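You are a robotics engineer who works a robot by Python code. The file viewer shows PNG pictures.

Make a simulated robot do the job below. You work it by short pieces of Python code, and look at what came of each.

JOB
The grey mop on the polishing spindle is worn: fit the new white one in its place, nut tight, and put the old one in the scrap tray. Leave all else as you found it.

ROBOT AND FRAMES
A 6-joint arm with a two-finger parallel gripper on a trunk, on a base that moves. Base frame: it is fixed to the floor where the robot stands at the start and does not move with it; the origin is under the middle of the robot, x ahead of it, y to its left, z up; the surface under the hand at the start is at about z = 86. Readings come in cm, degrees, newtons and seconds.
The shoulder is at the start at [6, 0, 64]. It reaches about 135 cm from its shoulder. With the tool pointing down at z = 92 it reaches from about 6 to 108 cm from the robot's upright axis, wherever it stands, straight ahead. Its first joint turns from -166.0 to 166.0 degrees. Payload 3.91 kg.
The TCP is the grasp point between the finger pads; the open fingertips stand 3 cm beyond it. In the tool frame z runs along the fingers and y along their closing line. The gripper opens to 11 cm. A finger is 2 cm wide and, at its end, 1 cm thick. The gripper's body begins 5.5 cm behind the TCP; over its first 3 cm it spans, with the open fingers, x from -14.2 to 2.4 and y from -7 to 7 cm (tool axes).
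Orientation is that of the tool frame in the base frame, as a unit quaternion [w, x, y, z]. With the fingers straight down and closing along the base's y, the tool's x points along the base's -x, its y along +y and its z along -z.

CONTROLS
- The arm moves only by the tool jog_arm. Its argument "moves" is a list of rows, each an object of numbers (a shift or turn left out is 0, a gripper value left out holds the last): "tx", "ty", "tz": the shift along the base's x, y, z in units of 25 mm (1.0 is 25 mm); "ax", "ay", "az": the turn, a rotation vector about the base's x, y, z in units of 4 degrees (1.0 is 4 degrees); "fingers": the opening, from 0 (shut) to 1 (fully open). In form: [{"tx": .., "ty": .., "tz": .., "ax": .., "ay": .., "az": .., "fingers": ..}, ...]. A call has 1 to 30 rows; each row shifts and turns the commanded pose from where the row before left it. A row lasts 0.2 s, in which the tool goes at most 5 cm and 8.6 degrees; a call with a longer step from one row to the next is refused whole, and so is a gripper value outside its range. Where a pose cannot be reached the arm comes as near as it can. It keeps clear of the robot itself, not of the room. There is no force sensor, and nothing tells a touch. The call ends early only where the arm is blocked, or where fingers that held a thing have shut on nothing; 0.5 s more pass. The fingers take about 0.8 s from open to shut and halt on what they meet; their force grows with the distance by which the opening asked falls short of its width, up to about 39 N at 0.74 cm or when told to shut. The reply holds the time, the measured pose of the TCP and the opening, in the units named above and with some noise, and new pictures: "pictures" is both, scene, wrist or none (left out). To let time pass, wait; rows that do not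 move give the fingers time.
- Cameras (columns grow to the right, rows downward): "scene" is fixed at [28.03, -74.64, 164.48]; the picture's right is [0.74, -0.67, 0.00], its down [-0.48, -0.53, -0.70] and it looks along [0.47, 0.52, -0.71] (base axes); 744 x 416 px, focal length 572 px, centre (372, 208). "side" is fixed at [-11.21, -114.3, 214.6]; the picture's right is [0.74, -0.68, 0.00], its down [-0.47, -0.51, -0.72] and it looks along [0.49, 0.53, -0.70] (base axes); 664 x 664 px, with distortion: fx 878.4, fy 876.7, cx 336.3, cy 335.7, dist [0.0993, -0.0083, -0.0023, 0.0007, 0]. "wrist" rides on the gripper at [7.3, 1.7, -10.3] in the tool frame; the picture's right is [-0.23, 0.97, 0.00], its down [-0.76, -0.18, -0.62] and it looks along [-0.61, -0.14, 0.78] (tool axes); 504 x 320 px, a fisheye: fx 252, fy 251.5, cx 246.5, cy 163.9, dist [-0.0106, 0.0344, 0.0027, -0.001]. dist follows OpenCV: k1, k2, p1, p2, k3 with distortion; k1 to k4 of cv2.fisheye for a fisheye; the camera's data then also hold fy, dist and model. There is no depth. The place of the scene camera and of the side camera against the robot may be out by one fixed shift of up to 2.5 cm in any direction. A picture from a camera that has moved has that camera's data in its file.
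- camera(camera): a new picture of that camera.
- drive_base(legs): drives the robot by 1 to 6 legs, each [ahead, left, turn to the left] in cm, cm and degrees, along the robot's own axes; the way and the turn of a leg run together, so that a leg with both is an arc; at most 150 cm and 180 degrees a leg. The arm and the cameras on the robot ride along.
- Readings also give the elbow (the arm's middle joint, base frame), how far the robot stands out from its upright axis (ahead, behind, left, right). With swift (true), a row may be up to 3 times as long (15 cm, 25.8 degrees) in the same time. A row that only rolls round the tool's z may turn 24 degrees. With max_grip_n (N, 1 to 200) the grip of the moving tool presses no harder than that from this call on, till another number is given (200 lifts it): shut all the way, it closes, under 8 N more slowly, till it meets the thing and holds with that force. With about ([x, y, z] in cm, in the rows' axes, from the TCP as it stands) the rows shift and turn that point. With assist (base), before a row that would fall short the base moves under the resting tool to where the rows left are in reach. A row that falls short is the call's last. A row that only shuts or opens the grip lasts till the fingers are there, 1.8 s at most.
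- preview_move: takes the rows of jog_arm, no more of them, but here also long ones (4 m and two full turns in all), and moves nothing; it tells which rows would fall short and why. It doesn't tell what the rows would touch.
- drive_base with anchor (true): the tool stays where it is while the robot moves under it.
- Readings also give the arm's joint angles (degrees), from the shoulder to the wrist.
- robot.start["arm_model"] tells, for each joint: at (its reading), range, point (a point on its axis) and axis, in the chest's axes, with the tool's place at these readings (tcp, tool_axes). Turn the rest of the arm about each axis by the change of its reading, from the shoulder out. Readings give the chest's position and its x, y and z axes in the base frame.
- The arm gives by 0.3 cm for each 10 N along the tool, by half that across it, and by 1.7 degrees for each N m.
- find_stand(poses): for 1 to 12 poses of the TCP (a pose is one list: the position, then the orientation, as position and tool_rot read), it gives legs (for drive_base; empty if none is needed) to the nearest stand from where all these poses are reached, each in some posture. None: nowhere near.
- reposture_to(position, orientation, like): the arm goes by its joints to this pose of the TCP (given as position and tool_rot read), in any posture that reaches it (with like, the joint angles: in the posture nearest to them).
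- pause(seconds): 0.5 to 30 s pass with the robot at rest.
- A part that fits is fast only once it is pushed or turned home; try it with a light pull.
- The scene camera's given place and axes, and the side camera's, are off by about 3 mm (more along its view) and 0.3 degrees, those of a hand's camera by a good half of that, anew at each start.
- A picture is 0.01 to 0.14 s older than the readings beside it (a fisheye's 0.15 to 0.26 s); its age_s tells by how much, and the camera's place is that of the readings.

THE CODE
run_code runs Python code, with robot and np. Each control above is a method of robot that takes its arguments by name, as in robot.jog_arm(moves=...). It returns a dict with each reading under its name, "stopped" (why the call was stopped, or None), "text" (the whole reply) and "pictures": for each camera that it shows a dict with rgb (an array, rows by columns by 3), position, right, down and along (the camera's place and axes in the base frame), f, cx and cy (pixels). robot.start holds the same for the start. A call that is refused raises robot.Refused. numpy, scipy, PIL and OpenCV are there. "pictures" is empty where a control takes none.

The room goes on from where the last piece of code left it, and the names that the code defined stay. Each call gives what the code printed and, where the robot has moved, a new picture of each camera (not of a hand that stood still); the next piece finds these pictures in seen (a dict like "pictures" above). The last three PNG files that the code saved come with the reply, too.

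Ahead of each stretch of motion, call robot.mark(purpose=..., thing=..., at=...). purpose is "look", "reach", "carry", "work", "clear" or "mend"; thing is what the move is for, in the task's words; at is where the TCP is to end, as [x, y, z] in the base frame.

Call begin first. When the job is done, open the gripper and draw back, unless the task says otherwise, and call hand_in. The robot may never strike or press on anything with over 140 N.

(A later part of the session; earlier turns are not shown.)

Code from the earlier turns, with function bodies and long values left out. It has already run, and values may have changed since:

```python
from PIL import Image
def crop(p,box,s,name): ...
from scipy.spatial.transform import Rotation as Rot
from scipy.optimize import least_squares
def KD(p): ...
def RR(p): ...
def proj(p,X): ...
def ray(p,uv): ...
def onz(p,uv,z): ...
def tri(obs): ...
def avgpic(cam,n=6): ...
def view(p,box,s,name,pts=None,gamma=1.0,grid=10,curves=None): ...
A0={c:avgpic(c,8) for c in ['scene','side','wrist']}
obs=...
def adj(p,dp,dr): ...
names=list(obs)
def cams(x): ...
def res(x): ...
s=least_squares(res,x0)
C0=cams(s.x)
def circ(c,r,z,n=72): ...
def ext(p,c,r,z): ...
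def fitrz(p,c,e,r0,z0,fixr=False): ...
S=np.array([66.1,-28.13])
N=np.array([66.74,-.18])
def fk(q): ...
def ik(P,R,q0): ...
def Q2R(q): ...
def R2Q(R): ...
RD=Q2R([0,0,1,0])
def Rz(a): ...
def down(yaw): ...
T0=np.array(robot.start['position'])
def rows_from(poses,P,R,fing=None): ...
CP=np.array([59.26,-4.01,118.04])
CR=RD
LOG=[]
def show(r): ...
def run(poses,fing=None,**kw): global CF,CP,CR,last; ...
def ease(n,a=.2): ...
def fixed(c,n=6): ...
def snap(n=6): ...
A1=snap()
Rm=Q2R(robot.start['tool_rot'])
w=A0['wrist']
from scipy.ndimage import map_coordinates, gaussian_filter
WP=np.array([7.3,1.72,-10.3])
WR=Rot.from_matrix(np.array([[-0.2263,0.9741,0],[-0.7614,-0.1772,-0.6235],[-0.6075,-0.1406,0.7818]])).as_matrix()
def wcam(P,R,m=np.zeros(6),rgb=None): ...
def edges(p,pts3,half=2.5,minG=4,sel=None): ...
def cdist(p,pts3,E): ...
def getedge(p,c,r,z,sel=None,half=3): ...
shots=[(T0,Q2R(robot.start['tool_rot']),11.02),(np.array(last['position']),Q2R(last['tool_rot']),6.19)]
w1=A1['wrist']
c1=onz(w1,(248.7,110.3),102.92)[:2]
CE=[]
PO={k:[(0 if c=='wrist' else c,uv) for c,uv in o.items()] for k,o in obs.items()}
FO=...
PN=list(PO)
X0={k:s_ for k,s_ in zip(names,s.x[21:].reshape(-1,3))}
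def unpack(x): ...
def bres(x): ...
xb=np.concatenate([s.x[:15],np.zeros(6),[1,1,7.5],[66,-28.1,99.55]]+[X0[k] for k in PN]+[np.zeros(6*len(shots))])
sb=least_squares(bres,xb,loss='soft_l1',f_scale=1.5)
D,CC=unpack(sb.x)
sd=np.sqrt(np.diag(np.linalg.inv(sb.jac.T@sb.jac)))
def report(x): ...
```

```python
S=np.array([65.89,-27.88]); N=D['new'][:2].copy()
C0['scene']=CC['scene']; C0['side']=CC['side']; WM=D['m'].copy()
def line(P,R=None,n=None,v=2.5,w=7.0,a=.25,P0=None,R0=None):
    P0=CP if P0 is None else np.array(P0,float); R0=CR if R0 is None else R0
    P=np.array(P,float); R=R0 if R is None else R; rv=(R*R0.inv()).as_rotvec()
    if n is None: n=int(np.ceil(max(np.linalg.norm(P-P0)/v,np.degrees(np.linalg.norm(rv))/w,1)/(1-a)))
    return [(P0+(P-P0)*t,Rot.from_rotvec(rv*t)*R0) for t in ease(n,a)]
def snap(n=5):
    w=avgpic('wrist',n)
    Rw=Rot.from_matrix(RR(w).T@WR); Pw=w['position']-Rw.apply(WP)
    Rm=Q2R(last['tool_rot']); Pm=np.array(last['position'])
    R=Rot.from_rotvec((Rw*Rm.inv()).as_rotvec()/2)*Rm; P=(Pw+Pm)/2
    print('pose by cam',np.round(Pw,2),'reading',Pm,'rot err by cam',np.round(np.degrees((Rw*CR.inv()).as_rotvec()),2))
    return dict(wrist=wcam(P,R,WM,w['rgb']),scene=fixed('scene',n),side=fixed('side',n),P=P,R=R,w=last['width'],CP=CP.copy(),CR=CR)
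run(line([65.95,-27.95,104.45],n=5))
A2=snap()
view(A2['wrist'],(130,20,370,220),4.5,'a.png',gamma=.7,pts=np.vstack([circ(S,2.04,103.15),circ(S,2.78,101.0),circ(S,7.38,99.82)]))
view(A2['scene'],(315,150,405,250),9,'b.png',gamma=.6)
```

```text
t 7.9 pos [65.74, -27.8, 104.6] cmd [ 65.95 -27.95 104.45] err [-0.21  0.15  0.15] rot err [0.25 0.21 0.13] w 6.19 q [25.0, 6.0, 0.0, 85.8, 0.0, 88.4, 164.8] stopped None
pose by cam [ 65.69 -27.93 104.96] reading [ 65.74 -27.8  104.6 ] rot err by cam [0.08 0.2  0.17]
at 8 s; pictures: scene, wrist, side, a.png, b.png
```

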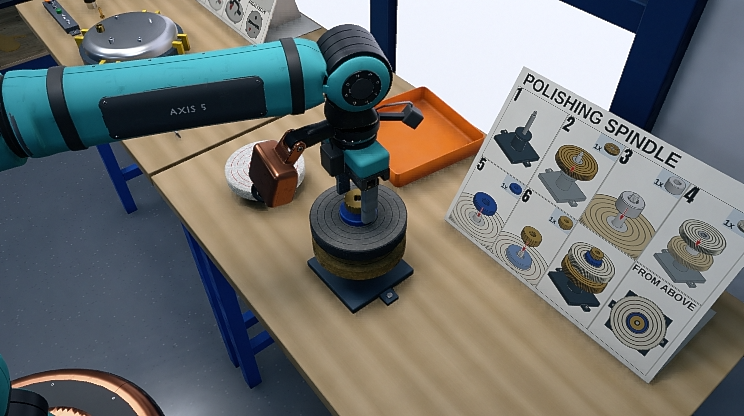

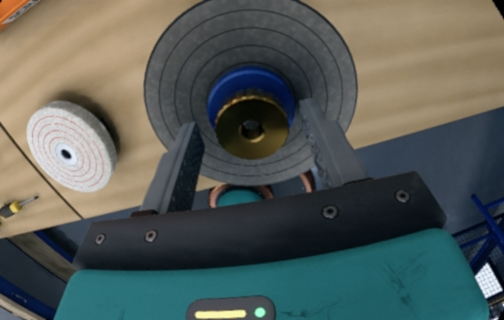

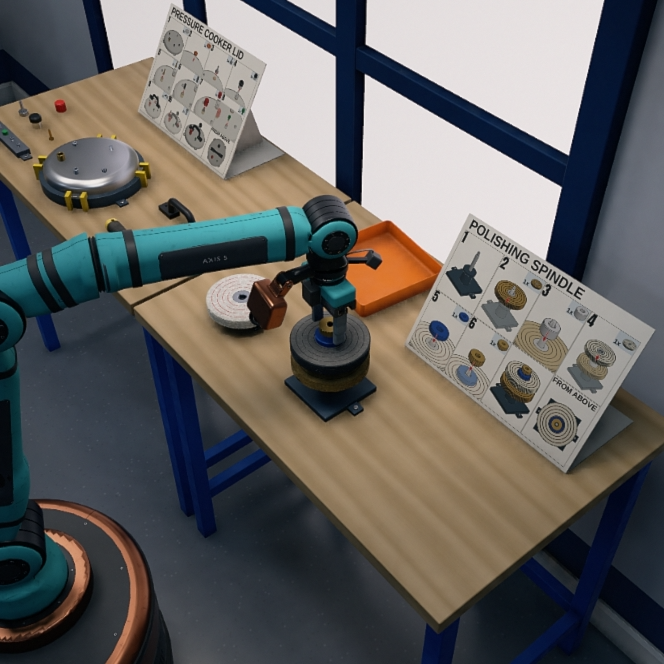

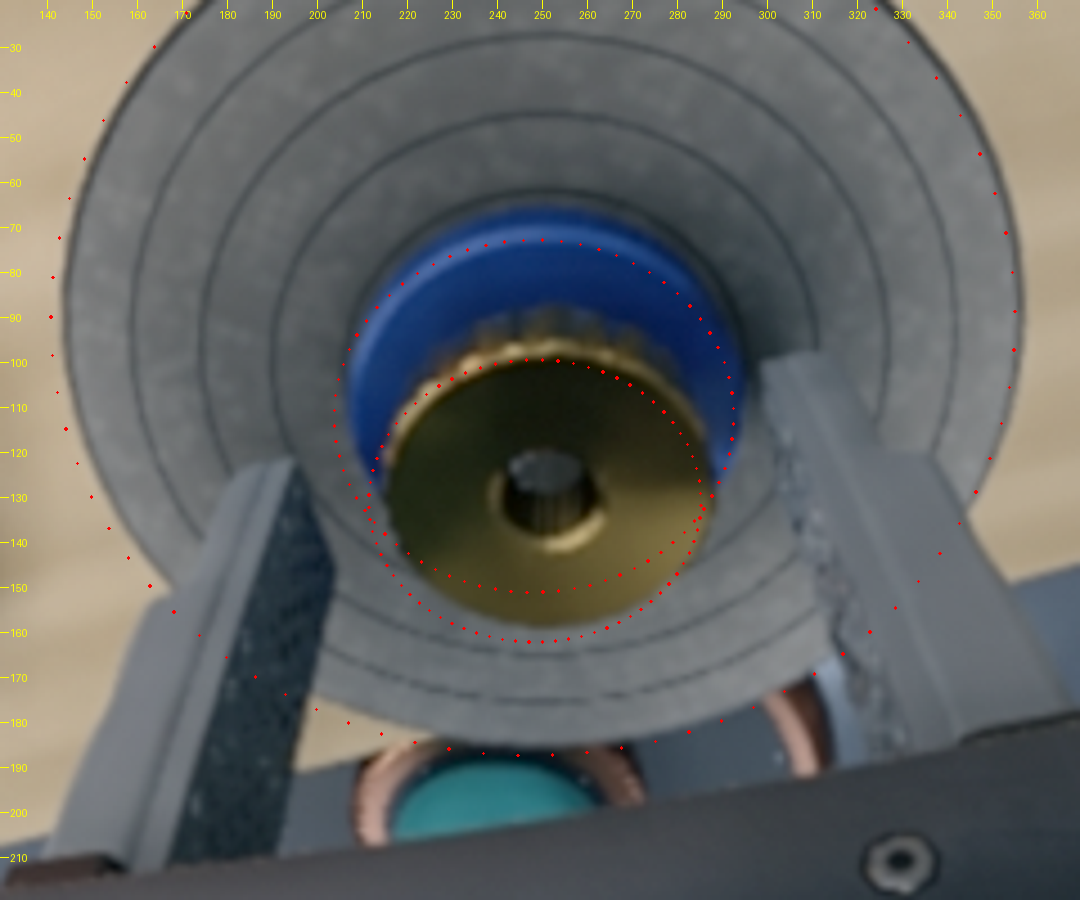

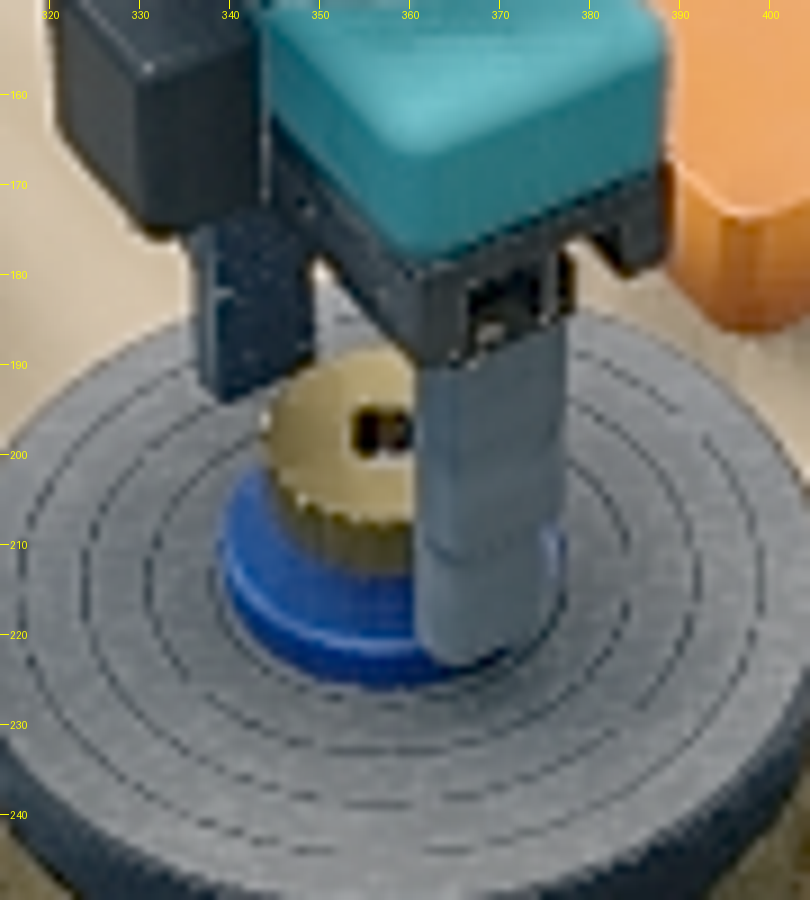

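```python
FO=[f for f in FO if not(f[0]==1 and f[1]==(1,1,0) and f[2]==1)]+[(1,(1,1,0),1,(298.6,99.7))]
shots=[(T0,RD,11.02),(np.array([66.1,-28.13,108.0]),down(-190),6.19),(CP.copy(),CR,6.19)]
w2=A2['wrist']
E,x=getedge(w2,S+[.05,-.15],7.38,99.82,lambda uv:uv[1]<115 or 205<uv[0]<300); CE.append(('grey',2,E)); print(len(E),x)
E,x=getedge(w2,onz(w2,(65.5,154.3),91.3)[:2],7.38,91.3,lambda uv:uv[1]-uv[0]>84); CE.append(('new',2,E)); print(len(E),x)
FO+=[(2,(-1,1,1),'scene',(365,223.7)),(2,(-1,-1,0),'scene',(339.6,194.4)),(2,(1,-1,0),'scene',(350,190.3))]
def bres(x):
    d,C=unpack(x); pn=d['pn']
    r=[x[0:3]/1.5,x[3:6]/.3,x[6:9]/.25,x[9:12]/.3,x[12:15]/.25,x[15:18]/.17,x[18:21]/.17,(x[21:24]-[1,1,7.5])/[.1,.15,.1],(pn/[.05,.05,.05,.15,.15,.15]).ravel(),(d['grey'][:2]-d['nut'][:2])/.05]
    for k in PN:
        for c,uv in PO[k]: r.append((proj(C[c],d[k])[0]-uv)/.45)
    for i,(sx,sy,ou),c,uv in FO:
        P,R=d['pose'][i]; r.append((proj(C[c],P+R.apply([sx*d['fw'],sy*(shots[i][2]/2+ou*d['ft']),3]))[0]-uv)/.8)
    for nm,c,E in CE:
        r.append(cdist(C[c],circ(d[nm][:2],d['rm'],d[nm][2],360),E)/(.3*np.sqrt(len(E)/4)))
    return np.concatenate(r)
def solve():
    global sb,D,CC
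    xb=np.concatenate([sb.x,np.zeros(27+3*len(PN)+6*len(shots)-len(sb.x))])
    sb=least_squares(bres,xb,loss='soft_l1',f_scale=1.5); D,CC=unpack(sb.x); print(sb.cost,np.round(sb.x[:15],2))
    for k,v in D.items():
        if k!='pose': print(k,np.round(v,2))
solve()
w=dict(CC[2]); w['rgb']=w2['rgb']; S=D['nut'][:2]
view(w,(130,20,370,220),4.5,'a.png',gamma=.7,pts=np.vstack([circ(S,2.0,D['nut'][2]),circ(S,2.0,D['nut'][2]-1.6),circ(S,2.78,D['grey'][2]+.1),circ(S,D['rm'],D['grey'][2])]))
```

```text
50 [ 66.00929345 -28.12154189   7.33464257]
46 [66.68224944 -0.51650731  7.35341388]
37.53811400349593 [-0.44 -0.03 -2.02 -0.08  0.12 -0.06  0.11  0.33 -0.02  0.07 -0.12 -0.
 -0.02 -0.   -0.  ]
m [ 0.05 -0.17  0.02  0.04 -0.05 -0.03]
fw 0.94
ft 1.0
rm 7.45
grey [ 66.09 -28.14  99.53]
nut [ 66.07 -28.13 102.93]
new [66.83 -0.17 90.9 ]
c1 [ 60.21 -21.37  86.72]
c2 [ 59.54 -34.05  86.79]
sd [61.24 24.26 86.14]
hh [75.22 26.8  87.16]
tab [69.82 50.79 86.44]
pn [[ 0.02 -0.01 -0.05  0.02 -0.02 -0.04]
 [ 0.05 -0.03 -0.03 -0.01 -0.1   0.07]
 [-0.09  0.04  0.18  0.1   0.15  0.02]]
at 8 s; pictures: a.png
```

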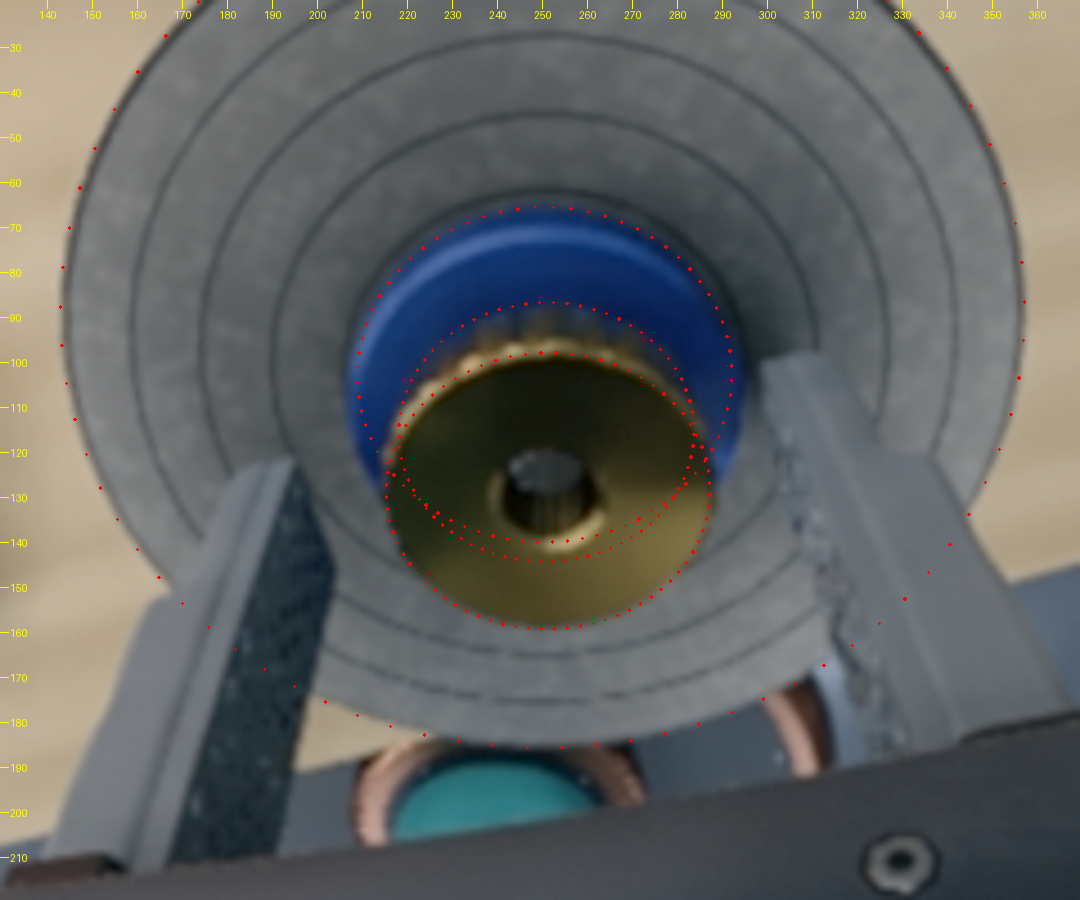

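```python
print(fk(robot.start['joint angles'])[0]-T0)
for cp,cr,r in LOG:
    p,R,_=fk(r['joint angles']); print(np.round(p-cp,2),np.round(np.degrees((R*cr.inv()).as_rotvec()),2),r['chest position'],r['chest axes'],r['elbow'],r['robot x, y, heading'])
def rel(rgb,c,r,z,sel,P=None,R=None):
    w=wcam(CP if P is None else P,CR if R is None else R,D['m'],rgb)
    E,x=getedge(w,c,r,z,sel,half=4)
    s=least_squares(lambda x:cdist(w,circ(x[:2],r,x[2],720),E),[x[0],x[1],z]); return np.round(s.x,2),len(E)
selg=lambda uv:uv[1]<95 or 215<uv[0]<290
print(rel(last['pictures']['wrist']['rgb'],S,7.45,99.53,selg) if 'wrist' in last['pictures'] else None)
print(rel(w2['rgb'],S,7.45,99.53,selg))
print(rel(w1['rgb'],S,7.45,99.53,selg,P=shots[1][0]))
for i in range(3):
    q=robot.camera(camera='wrist')['pictures']['wrist']; print(q['age_s'],q['position']-CR.apply(WP),rel(q['rgb'],S,7.45,99.53,selg))
```

```text
[-0.29612919  0.26162778  0.26828454]
[-0.47  0.34  0.5 ] [-0.    0.    0.09] [6.19, -0.05, 63.85] [[1.0, 0.0, -0.0032], [0.0, 1.0, 0.0011], [0.0032, -0.0011, 1.0]] [16.37, -4.8, 122.43] [0.16, -0.14, -0.1]
[-0.5   0.38  0.42] [0.08 0.18 0.19] [6.19, -0.05, 63.85] [[1.0, 0.0, -0.0033], [0.0, 1.0, 0.0011], [0.0033, -0.0011, 1.0]] [15.75, -4.45, 122.78] [0.16, -0.14, -0.1]
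None
(array([ 66.2 , -28.21,  99.31]), 40)
(array([ 66.  , -28.09,  99.57]), 46)
0.224 [ 65.73957827 -27.91849897 104.93      ] (array([ 66.2 , -28.21,  99.31]), 40)
0.224 [ 65.73957827 -27.91849897 104.93      ] (array([ 66.2 , -28.21,  99.3 ]), 40)
0.224 [ 65.73957827 -27.91849897 104.93      ] (array([ 66.2 , -28.21,  99.3 ]), 40)
at 8 s; pictures: none, as the robot has not moved
```

```python
last=robot.pause(seconds=0.5); show(last)
q=avgpic('wrist',3); print(q['age_s'],q['position']-CR.apply(WP),rel(q['rgb'],S,7.45,99.53,selg))
```

```text
t 8.4 pos [65.73, -27.79, 104.62] cmd [ 65.95 -27.95 104.45] err [-0.22  0.16  0.17] rot err [0.25 0.21 0.13] w 6.19 q [25.0, 6.0, 0.0, 85.8, 0.0, 88.4, 164.8] stopped None
0.231 [ 65.72957827 -27.90849897 104.94      ] (array([ 66.17, -28.17,  99.38]), 40)
at 8 s; pictures: scene, wrist, side
```

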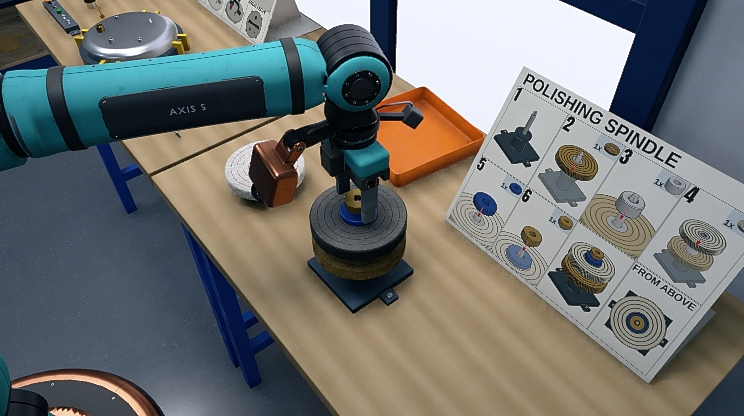

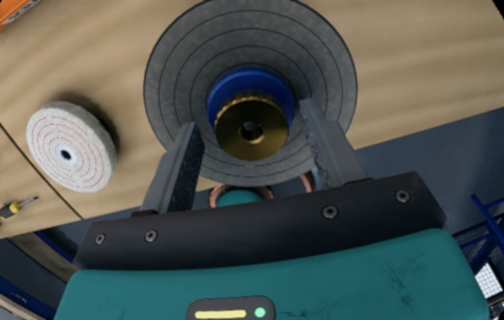

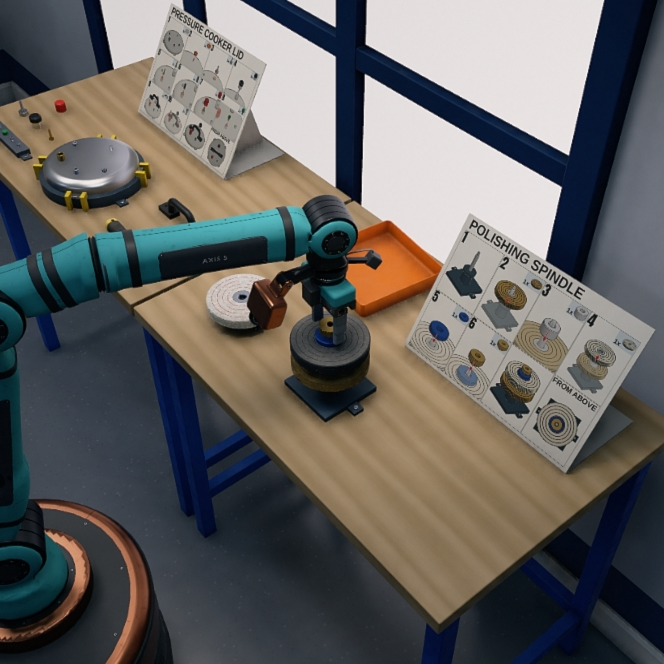

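```python
S=np.array([66.11,-28.14]); N=D['new'][:2].copy(); WM=D['m'].copy(); C0['scene']=CC['scene']; C0['side']=CC['side']
def snap(n=4):
    w=avgpic('wrist',n)
    return dict(wrist=wcam(CP,CR,WM,w['rgb']),scene=fixed('scene',n),side=fixed('side',n),w=last['width'],P=CP.copy(),R=CR,q=last['joint angles'])
_show=show
def show(r):
    _show(r); p,R,_=fk(r['joint angles']); print('   fk-cmd',np.round(p-CP,2),np.round(np.degrees((R*CR.inv()).as_rotvec()),2))
def grip(w,**kw): return run([(CP,CR)],w,**kw)
run(line([*S,104.3],n=2),[5.6,5.0])
grip(0)
A3=snap()
robot.mark(purpose='work',thing='nut',at=[*S,104.6])
YAW=-190
def turn(angs,dz=0,fing=None,**kw):
    global YAW
    c=np.cumsum(angs); poses=[(CP+np.array([0,0,dz*a/c[-1]]),down(YAW+a)) for a in c]; 
    r=run(poses,fing,**kw); YAW+=c[-1]; return r
turn([4,8,8,8,8,8,8,8],dz=.04)
A4=snap()
view(A3['wrist'],(160,40,340,190),5.5,'a.png',gamma=.7)
view(A4['wrist'],(160,40,340,190),5.5,'b.png',gamma=.7)
```

```text
t 9.6 pos [65.8, -27.95, 104.39] cmd [ 66.11 -28.14 104.3 ] err [-0.31  0.19  0.09] rot err [-0.12 -0.1   0.24] w 4.99 q [25.0, 6.0, 0.0, 85.9, -0.1, 87.8, 164.8] stopped None
   fk-cmd [-0.51  0.46  0.48] [-0.22 -0.23  0.19]
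t 10.2 pos [65.83, -27.99, 104.34] cmd [ 66.11 -28.14 104.3 ] err [-0.28  0.15  0.04] rot err [-0.11  0.01  0.24] w 4.11 q [25.0, 6.1, 0.0, 85.9, -0.2, 87.8, 164.9] stopped None
   fk-cmd [-0.46  0.39  0.36] [-0.27 -0.1   0.1 ]
t 12.3 pos [65.81, -28.18, 104.6] cmd [ 66.11 -28.14 104.34] err [-0.3  -0.04  0.26] rot err [-0.35  0.21 -0.1 ] w 4.09 q [25.0, 6.1, 0.0, 85.8, -0.3, 87.9, 105.1] stopped None
   fk-cmd [-0.48  0.36  0.42] [-0.36 -0.05 -0.1 ]
at 12 s; pictures: scene, wrist, side, a.png, b.png
```

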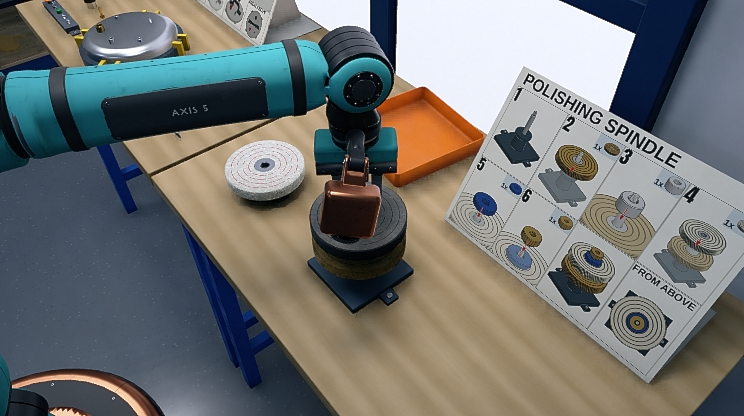

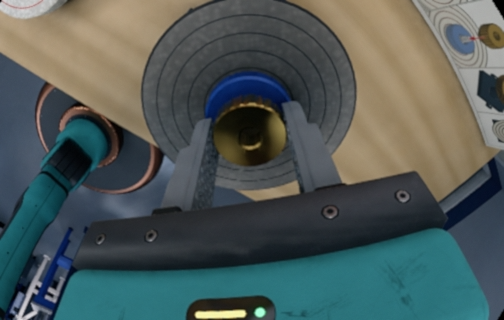

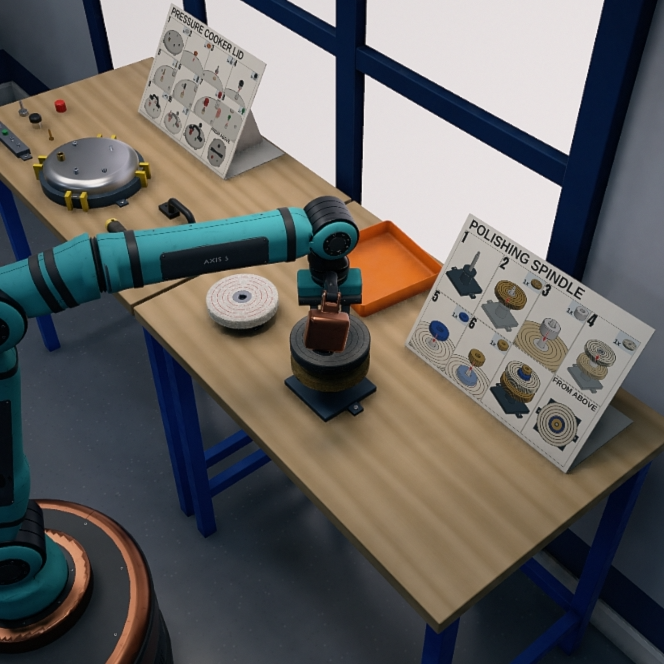

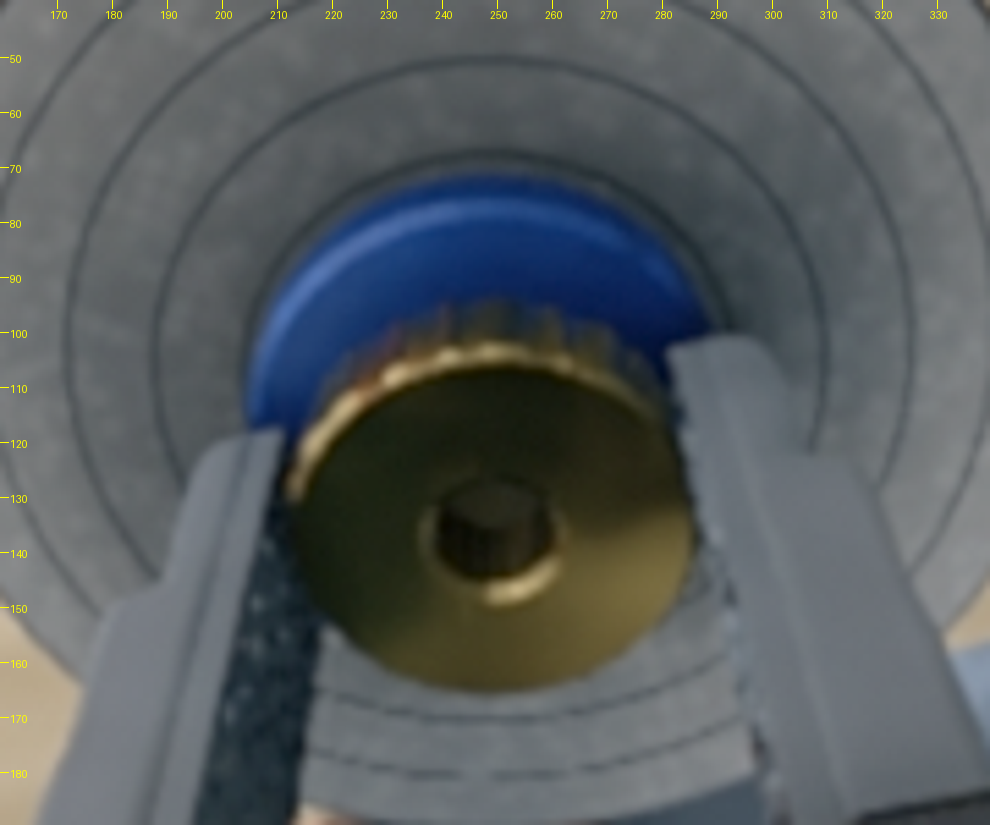

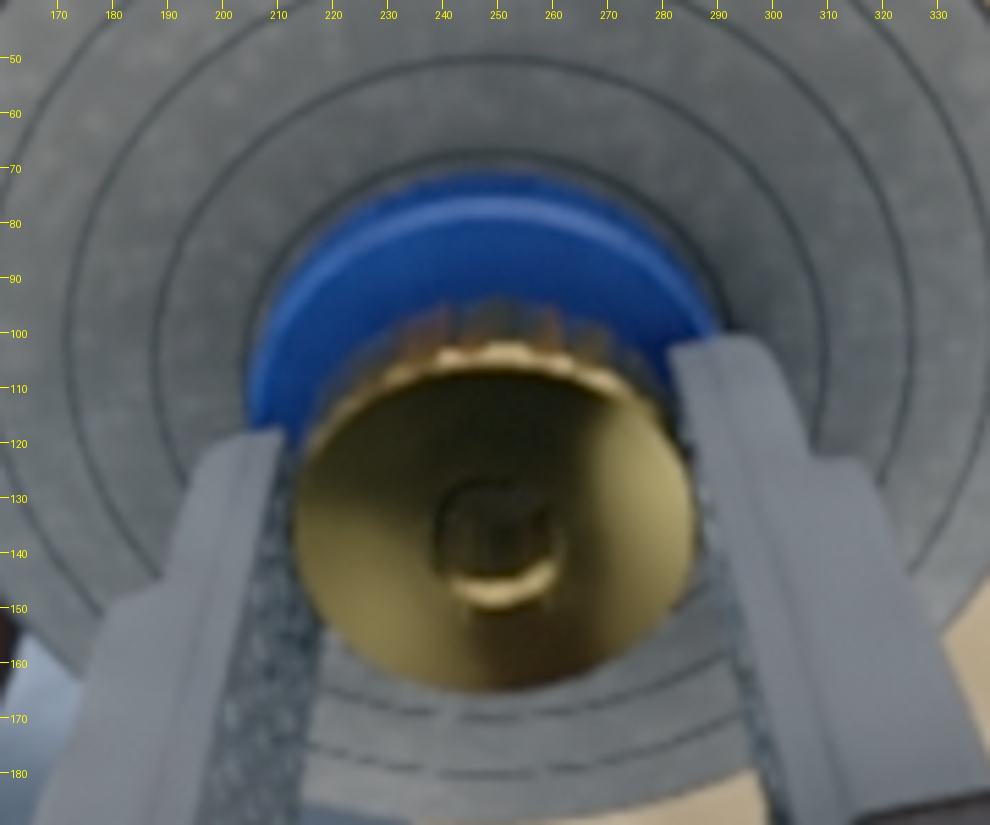

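```python
ZG=99.53; RM=7.45
def polar(A,z=ZG,rr=np.arange(3.5,7.2,.05),c=None):
    c=S if c is None else c
    g=A['wrist']['rgb'].astype(float).mean(2)
    return np.array([map_coordinates(g,proj(A['wrist'],circ(c,r,z,720))[:,::-1].T,order=1,cval=np.nan) for r in rr])
pa,pb=polar(A3),polar(A4)
im=np.vstack([pa,pb]); im=np.nan_to_num(im,nan=70); im=im-gaussian_filter(im,12)
Image.fromarray(np.clip(128+im*18,0,255).astype(np.uint8)).resize((1440,600)).save('a.png')
def nutrel(A,z0=102.93):
    w=A['wrist']; E,x=getedge(w,S,2.0,z0,lambda uv:uv[1]>145 and 222<uv[0]<280,half=4)
    s=least_squares(lambda x:cdist(w,circ(S,2.0,x[0],720),E),[z0]); return np.round(s.x,3)
for A in (A3,A4): print(rel(A['wrist']['rgb'],S,RM,ZG,selg,A['P'],A['R']),nutrel(A))
```

```text
(array([ 66.13, -28.14,  99.48]), 43) [102.878]
(array([ 66.15, -28.11,  99.47]), 41) [102.921]
at 12 s; pictures: a.png
```

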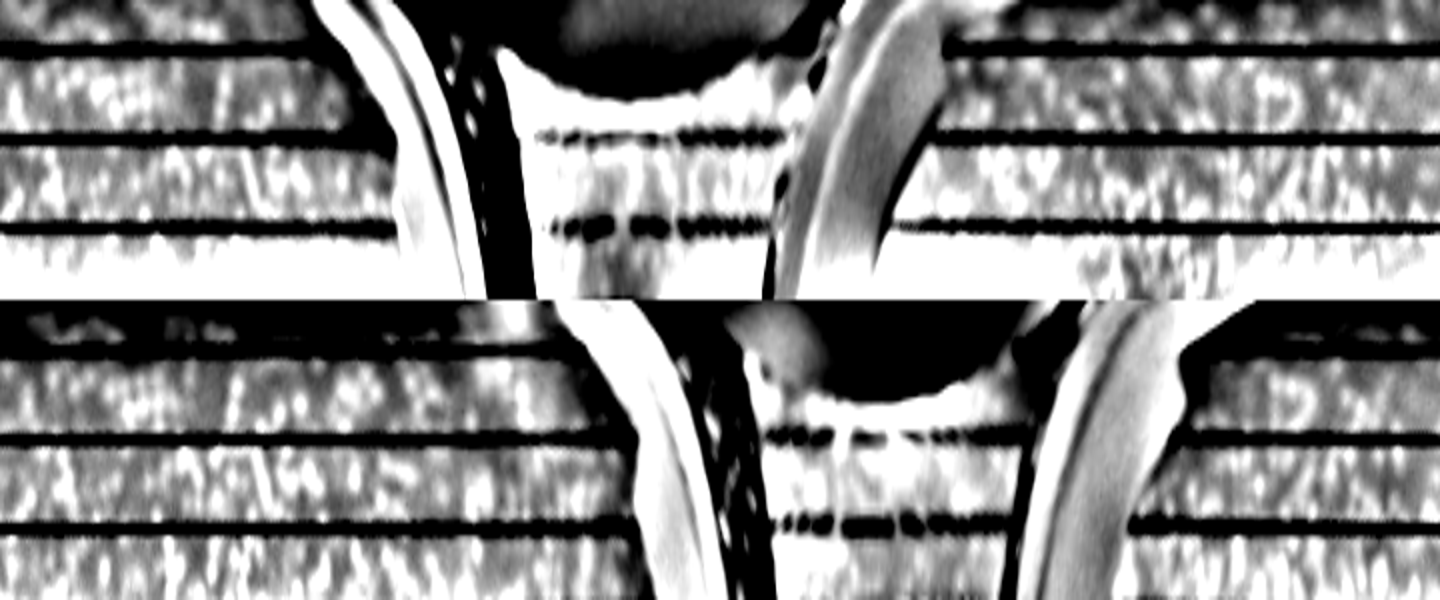

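```python
angs=[10]+[20]*12+[14,6,0]
try:
    turn(angs,dz=.27)
except robot.Refused as e:
    print('refused',e); turn(angs,dz=.27,swift=True)
A5=snap()
for A in (A3,A4,A5): print(rel(A['wrist']['rgb'],S,RM,ZG,selg,A['P'],A['R']),nutrel(A,A['P'][2]-1.4))
view(A5['wrist'],(160,40,340,190),5.5,'a.png',gamma=.7)
view(A5['scene'],(315,150,405,250),9,'b.png',gamma=.6)
print(last['text'])
```

```text
t 15.7 pos [65.97, -27.96, 104.6] cmd [ 66.11 -28.14 104.61] err [-0.14  0.18 -0.01] rot err [0.15 0.07 0.12] w 4.09 q [25.1, 6.2, 0.0, 85.6, 0.2, 88.3, -165.3] stopped None
   fk-cmd [-0.46  0.43  0.23] [0.22 0.01 0.18]
(array([ 66.13, -28.14,  99.48]), 43) [102.877]
(array([ 66.15, -28.11,  99.47]), 41) [102.92]
(array([ 66.12, -28.18,  99.61]), 43) [103.206]
clock: 15.7
position: [65.97, -27.96, 104.6]
tool_rot: [-0.001, 0.94, -0.341, -0.001]
width: 4.09
joint angles: [25.1, 6.2, 0.0, 85.6, 0.2, 88.3, -165.3]
elbow: [16.05, -4.6, 122.31]
joints allow a turn about the tool's z of: [330.0, 0.0]
robot x, y, heading: [0.15, -0.14, -0.1]
stands out: [72.8, 30.5, 30.5, 36.7]
chest position: [6.19, -0.05, 63.85]
chest axes: [[1.0, -0.0001, -0.0034], [0.0002, 1.0, 0.001], [0.0034, -0.001, 1.0]]
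at 16 s; pictures: scene, wrist, side, a.png, b.png
```

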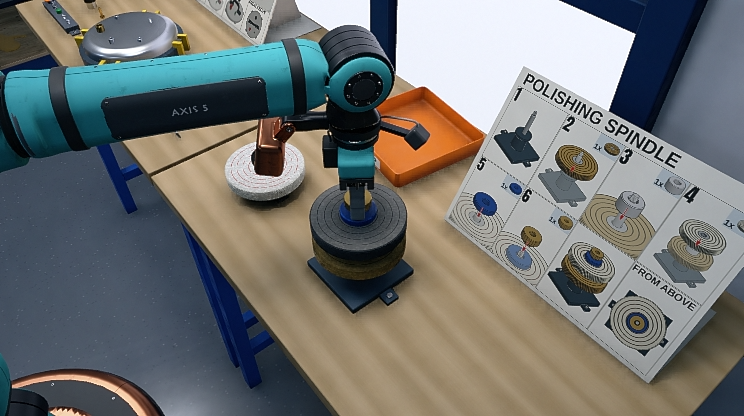

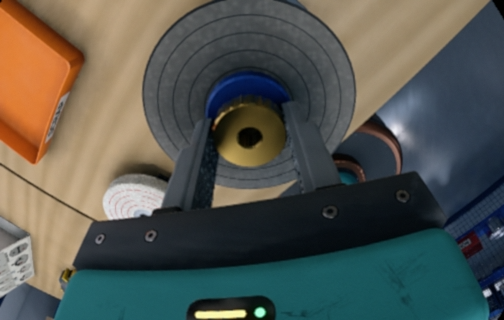

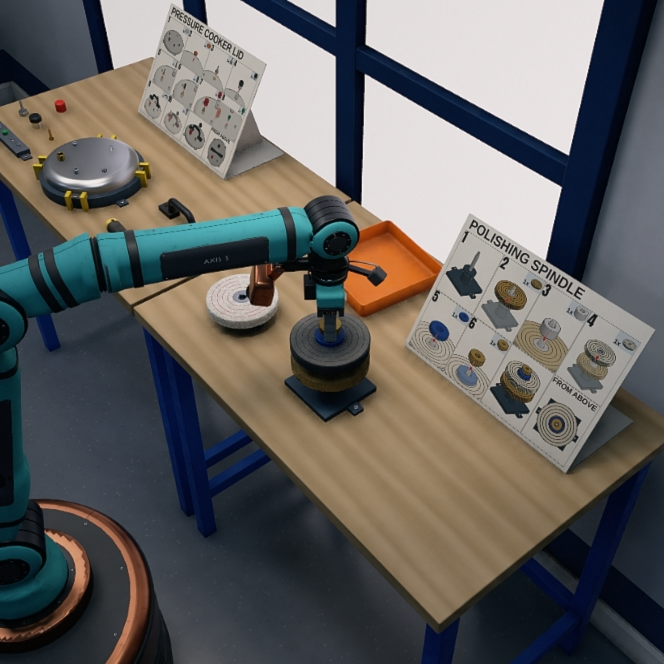

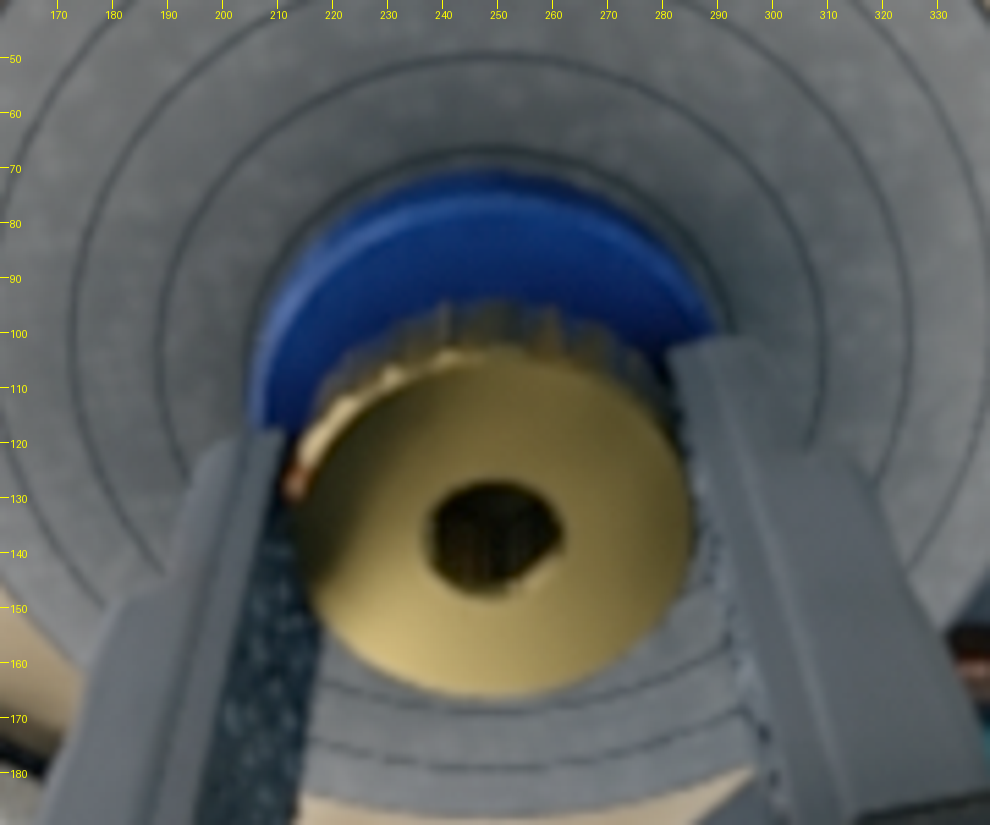

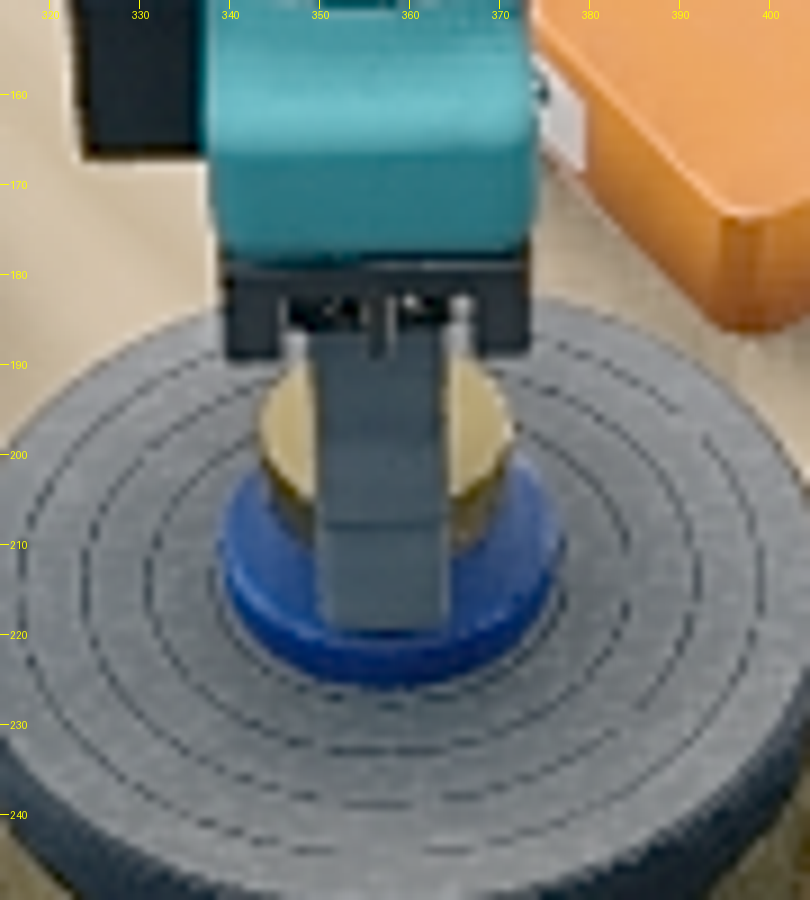

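```python
def rewind(sign,dz):
    grip(5.3)
    turn([sign*a for a in [12]+[23.5]*13+[12.5]],dz=dz)
STROKE=[8]+[20]*15+[15,7,0]
rewind(-1,-.12)
grip(0)
A6=snap()
turn(STROKE,dz=.36)
A7=snap()
for A in (A6,A7): print(A['P'],rel(A['wrist']['rgb'],S,RM,ZG,selg,A['P'],A['R']),nutrel(A,A['P'][2]-1.4))
view(A7['wrist'],(160,40,340,190),5.5,'a.png',gamma=.7)
view(A7['scene'],(315,150,405,250),9,'b.png',gamma=.6)
```

```text
t 16.2 pos [66.08, -27.97, 104.69] cmd [ 66.11 -28.14 104.61] err [-0.03  0.17  0.08] rot err [-0.08 -0.22  0.12] w 5.3 q [25.0, 6.1, 0.0, 85.5, 0.1, 88.0, -165.2] stopped None
   fk-cmd [-0.37  0.47  0.44] [-0.08 -0.4   0.19]
t 20.0 pos [66.04, -28.03, 104.67] cmd [ 66.11 -28.14 104.49] err [-0.07  0.11  0.18] rot err [0.01 0.11 0.13] w 5.3 q [25.0, 6.2, 0.0, 85.5, -0.1, 88.2, 164.9] stopped None
   fk-cmd [-0.4   0.4   0.44] [-0.14 -0.05  0.09]
t 20.9 pos [66.03, -28.06, 104.7] cmd [ 66.11 -28.14 104.49] err [-0.08  0.08  0.21] rot err [-0.1   0.12  0.02] w 4.09 q [25.0, 6.2, 0.0, 85.5, -0.2, 88.1, 165.0] stopped None
   fk-cmd [-0.38  0.36  0.44] [-0.27 -0.1  -0.  ]
t 25.0 pos [65.95, -28.04, 104.87] cmd [ 66.11 -28.14 104.85] err [-0.16  0.1   0.02] rot err [ 0.07 -0.15  0.01] w 4.09 q [25.2, 6.1, 0.0, 85.4, 0.1, 88.2, -165.3] stopped None
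   fk-cmd [-0.5   0.28  0.29] [-0.04 -0.31  0.09]
[ 66.11 -28.14 104.49] (array([ 66.02, -28.13,  99.46]), 44) [103.198]
[ 66.11 -28.14 104.85] (array([ 66.01, -28.09,  99.68]), 44) [103.579]
at 25 s; pictures: scene, wrist, side, a.png, b.png
```

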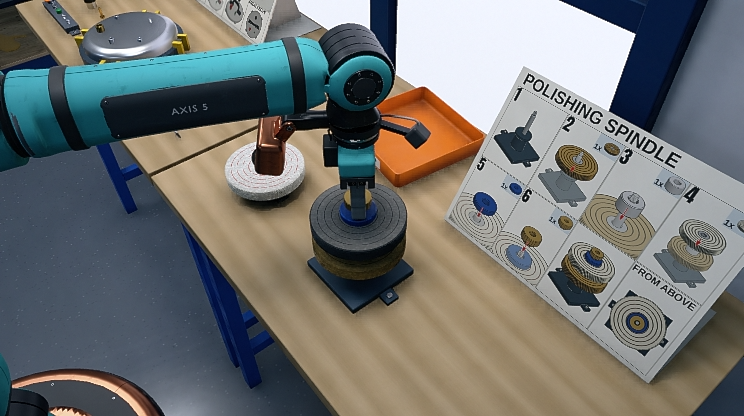

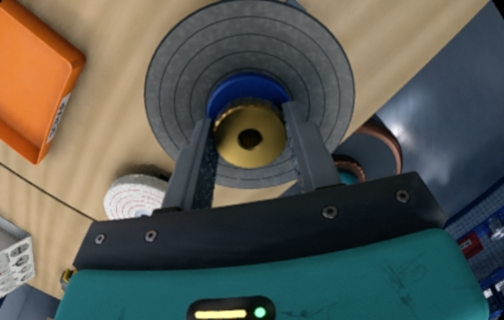

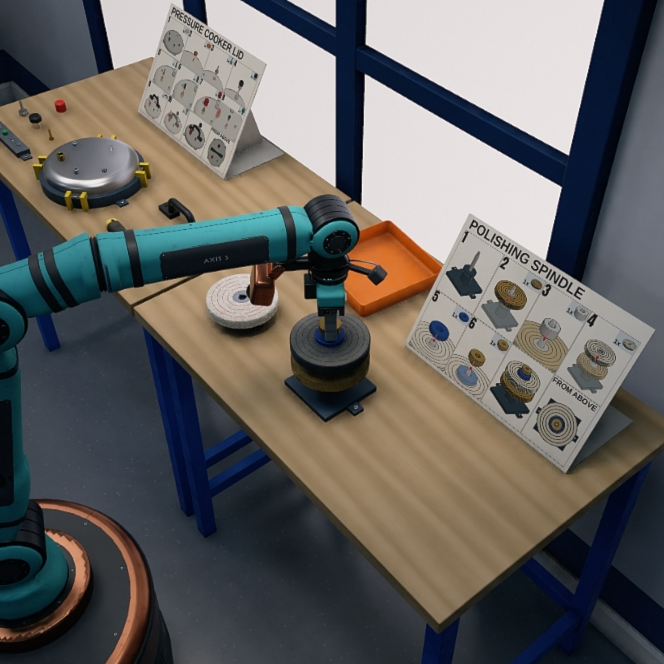

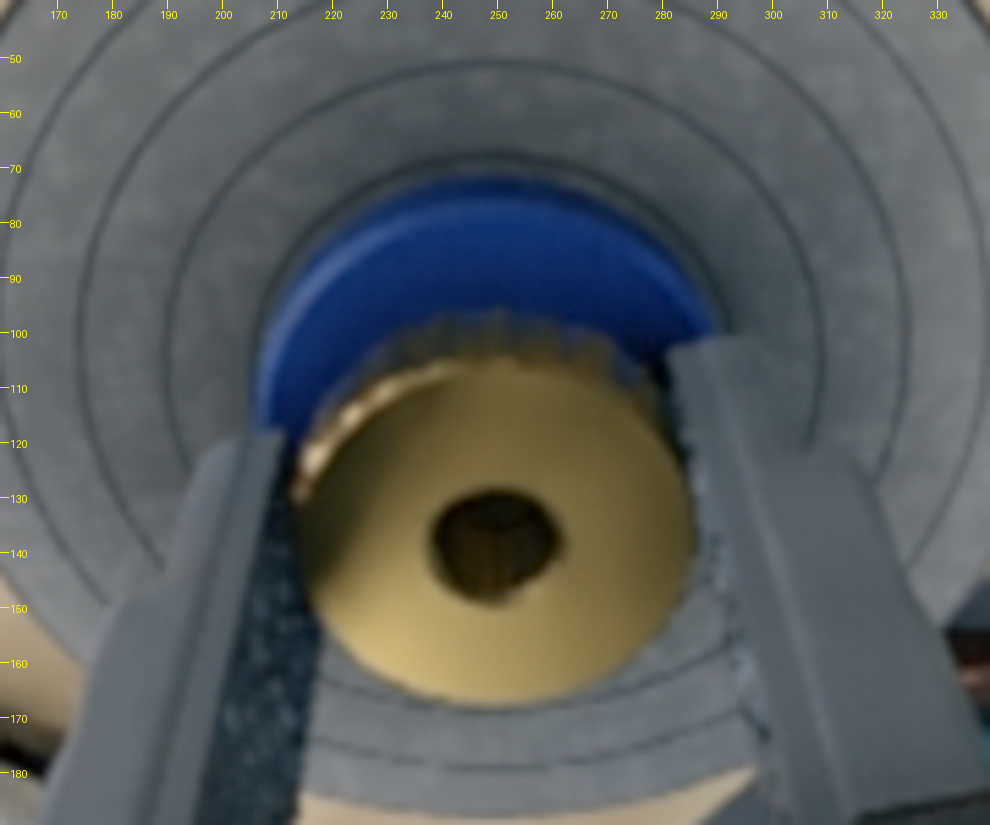

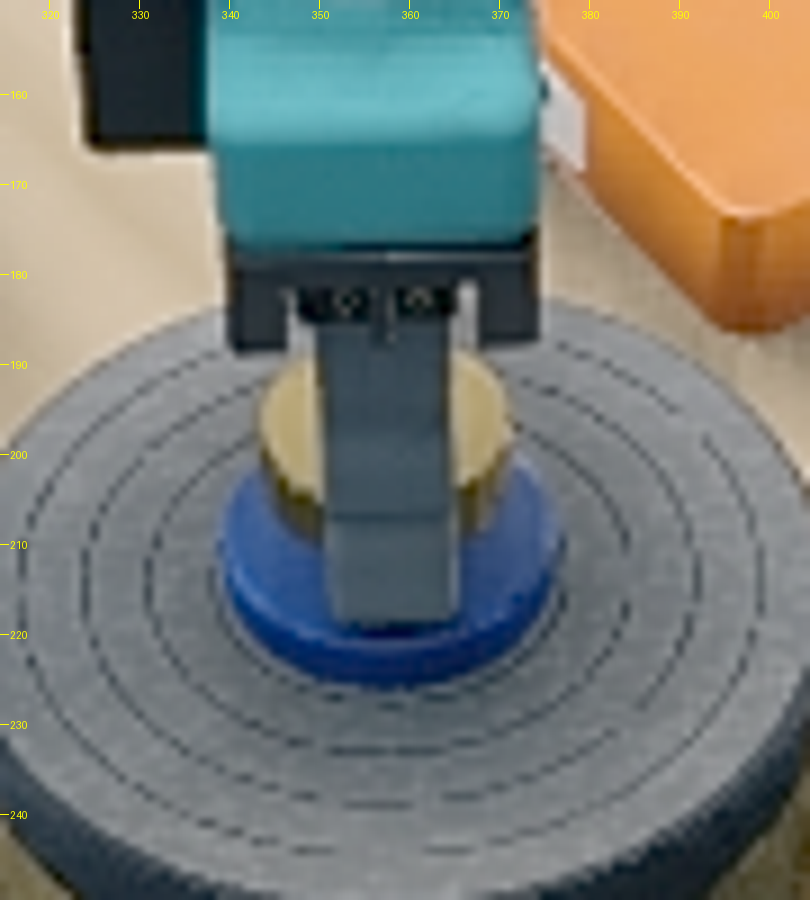

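```python
def rewind(sign,dz,dxy=(0,0)):
    global YAW
    grip(5.3)
    c=np.cumsum([sign*a for a in [12]+[23.5]*13+[12.5]])
    run([(CP+np.array([*dxy,dz])*a/c[-1],down(YAW+a)) for a in c]); YAW+=c[-1]
rewind(-1,-.18,(-.03,0)); S=CP[:2].copy()
grip(0)
A8=snap()
turn(STROKE,dz=.38)
A9=snap()
for A in (A8,A9): print(A['P'],rel(A['wrist']['rgb'],S,RM,ZG,selg,A['P'],A['R']),nutrel(A,A['P'][2]-1.4))
view(A9['wrist'],(160,40,340,190),5.5,'a.png',gamma=.7)
```

```text
t 25.6 pos [66.05, -28.05, 105.04] cmd [ 66.11 -28.14 104.85] err [-0.06  0.09  0.19] rot err [ 0.11 -0.04  0.12] w 5.32 q [25.1, 6.1, 0.0, 85.2, 0.1, 88.4, -165.3] stopped None
   fk-cmd [-0.47  0.39  0.48] [-0.04 -0.31  0.19]
t 29.0 pos [66.01, -28.07, 104.64] cmd [ 66.08 -28.14 104.67] err [-0.07  0.07 -0.03] rot err [ 0.02  0.23 -0.21] w 5.32 q [25.1, 6.1, 0.0, 85.4, 0.0, 88.3, 165.1] stopped None
   fk-cmd [-0.47  0.37  0.47] [-0.09 -0.18 -0.21]
t 30.0 pos [65.98, -28.08, 104.66] cmd [ 66.08 -28.14 104.67] err [-0.1   0.06 -0.01] rot err [ 0.13  0.22 -0.1 ] w 4.08 q [25.1, 6.1, 0.0, 85.4, 0.0, 88.3, 165.0] stopped None
   fk-cmd [-0.47  0.37  0.47] [-0.09 -0.18 -0.11]
t 34.1 pos [65.92, -28.08, 105.05] cmd [ 66.08 -28.14 105.05] err [-0.16  0.06  0.  ] rot err [0.19 0.18 0.01] w 4.08 q [25.1, 6.2, 0.0, 85.2, 0.1, 88.5, -165.2] stopped None
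   fk-cmd [-0.4   0.37  0.17] [ 0.04 -0.13  0.09]
[ 66.08 -28.14 104.67] (array([ 66.08, -28.16,  99.49]), 43) [103.241]
[ 66.08 -28.14 105.05] (array([ 66.08, -28.17,  99.7 ]), 43) [103.645]
at 34 s; pictures: scene, wrist, side, a.png
```

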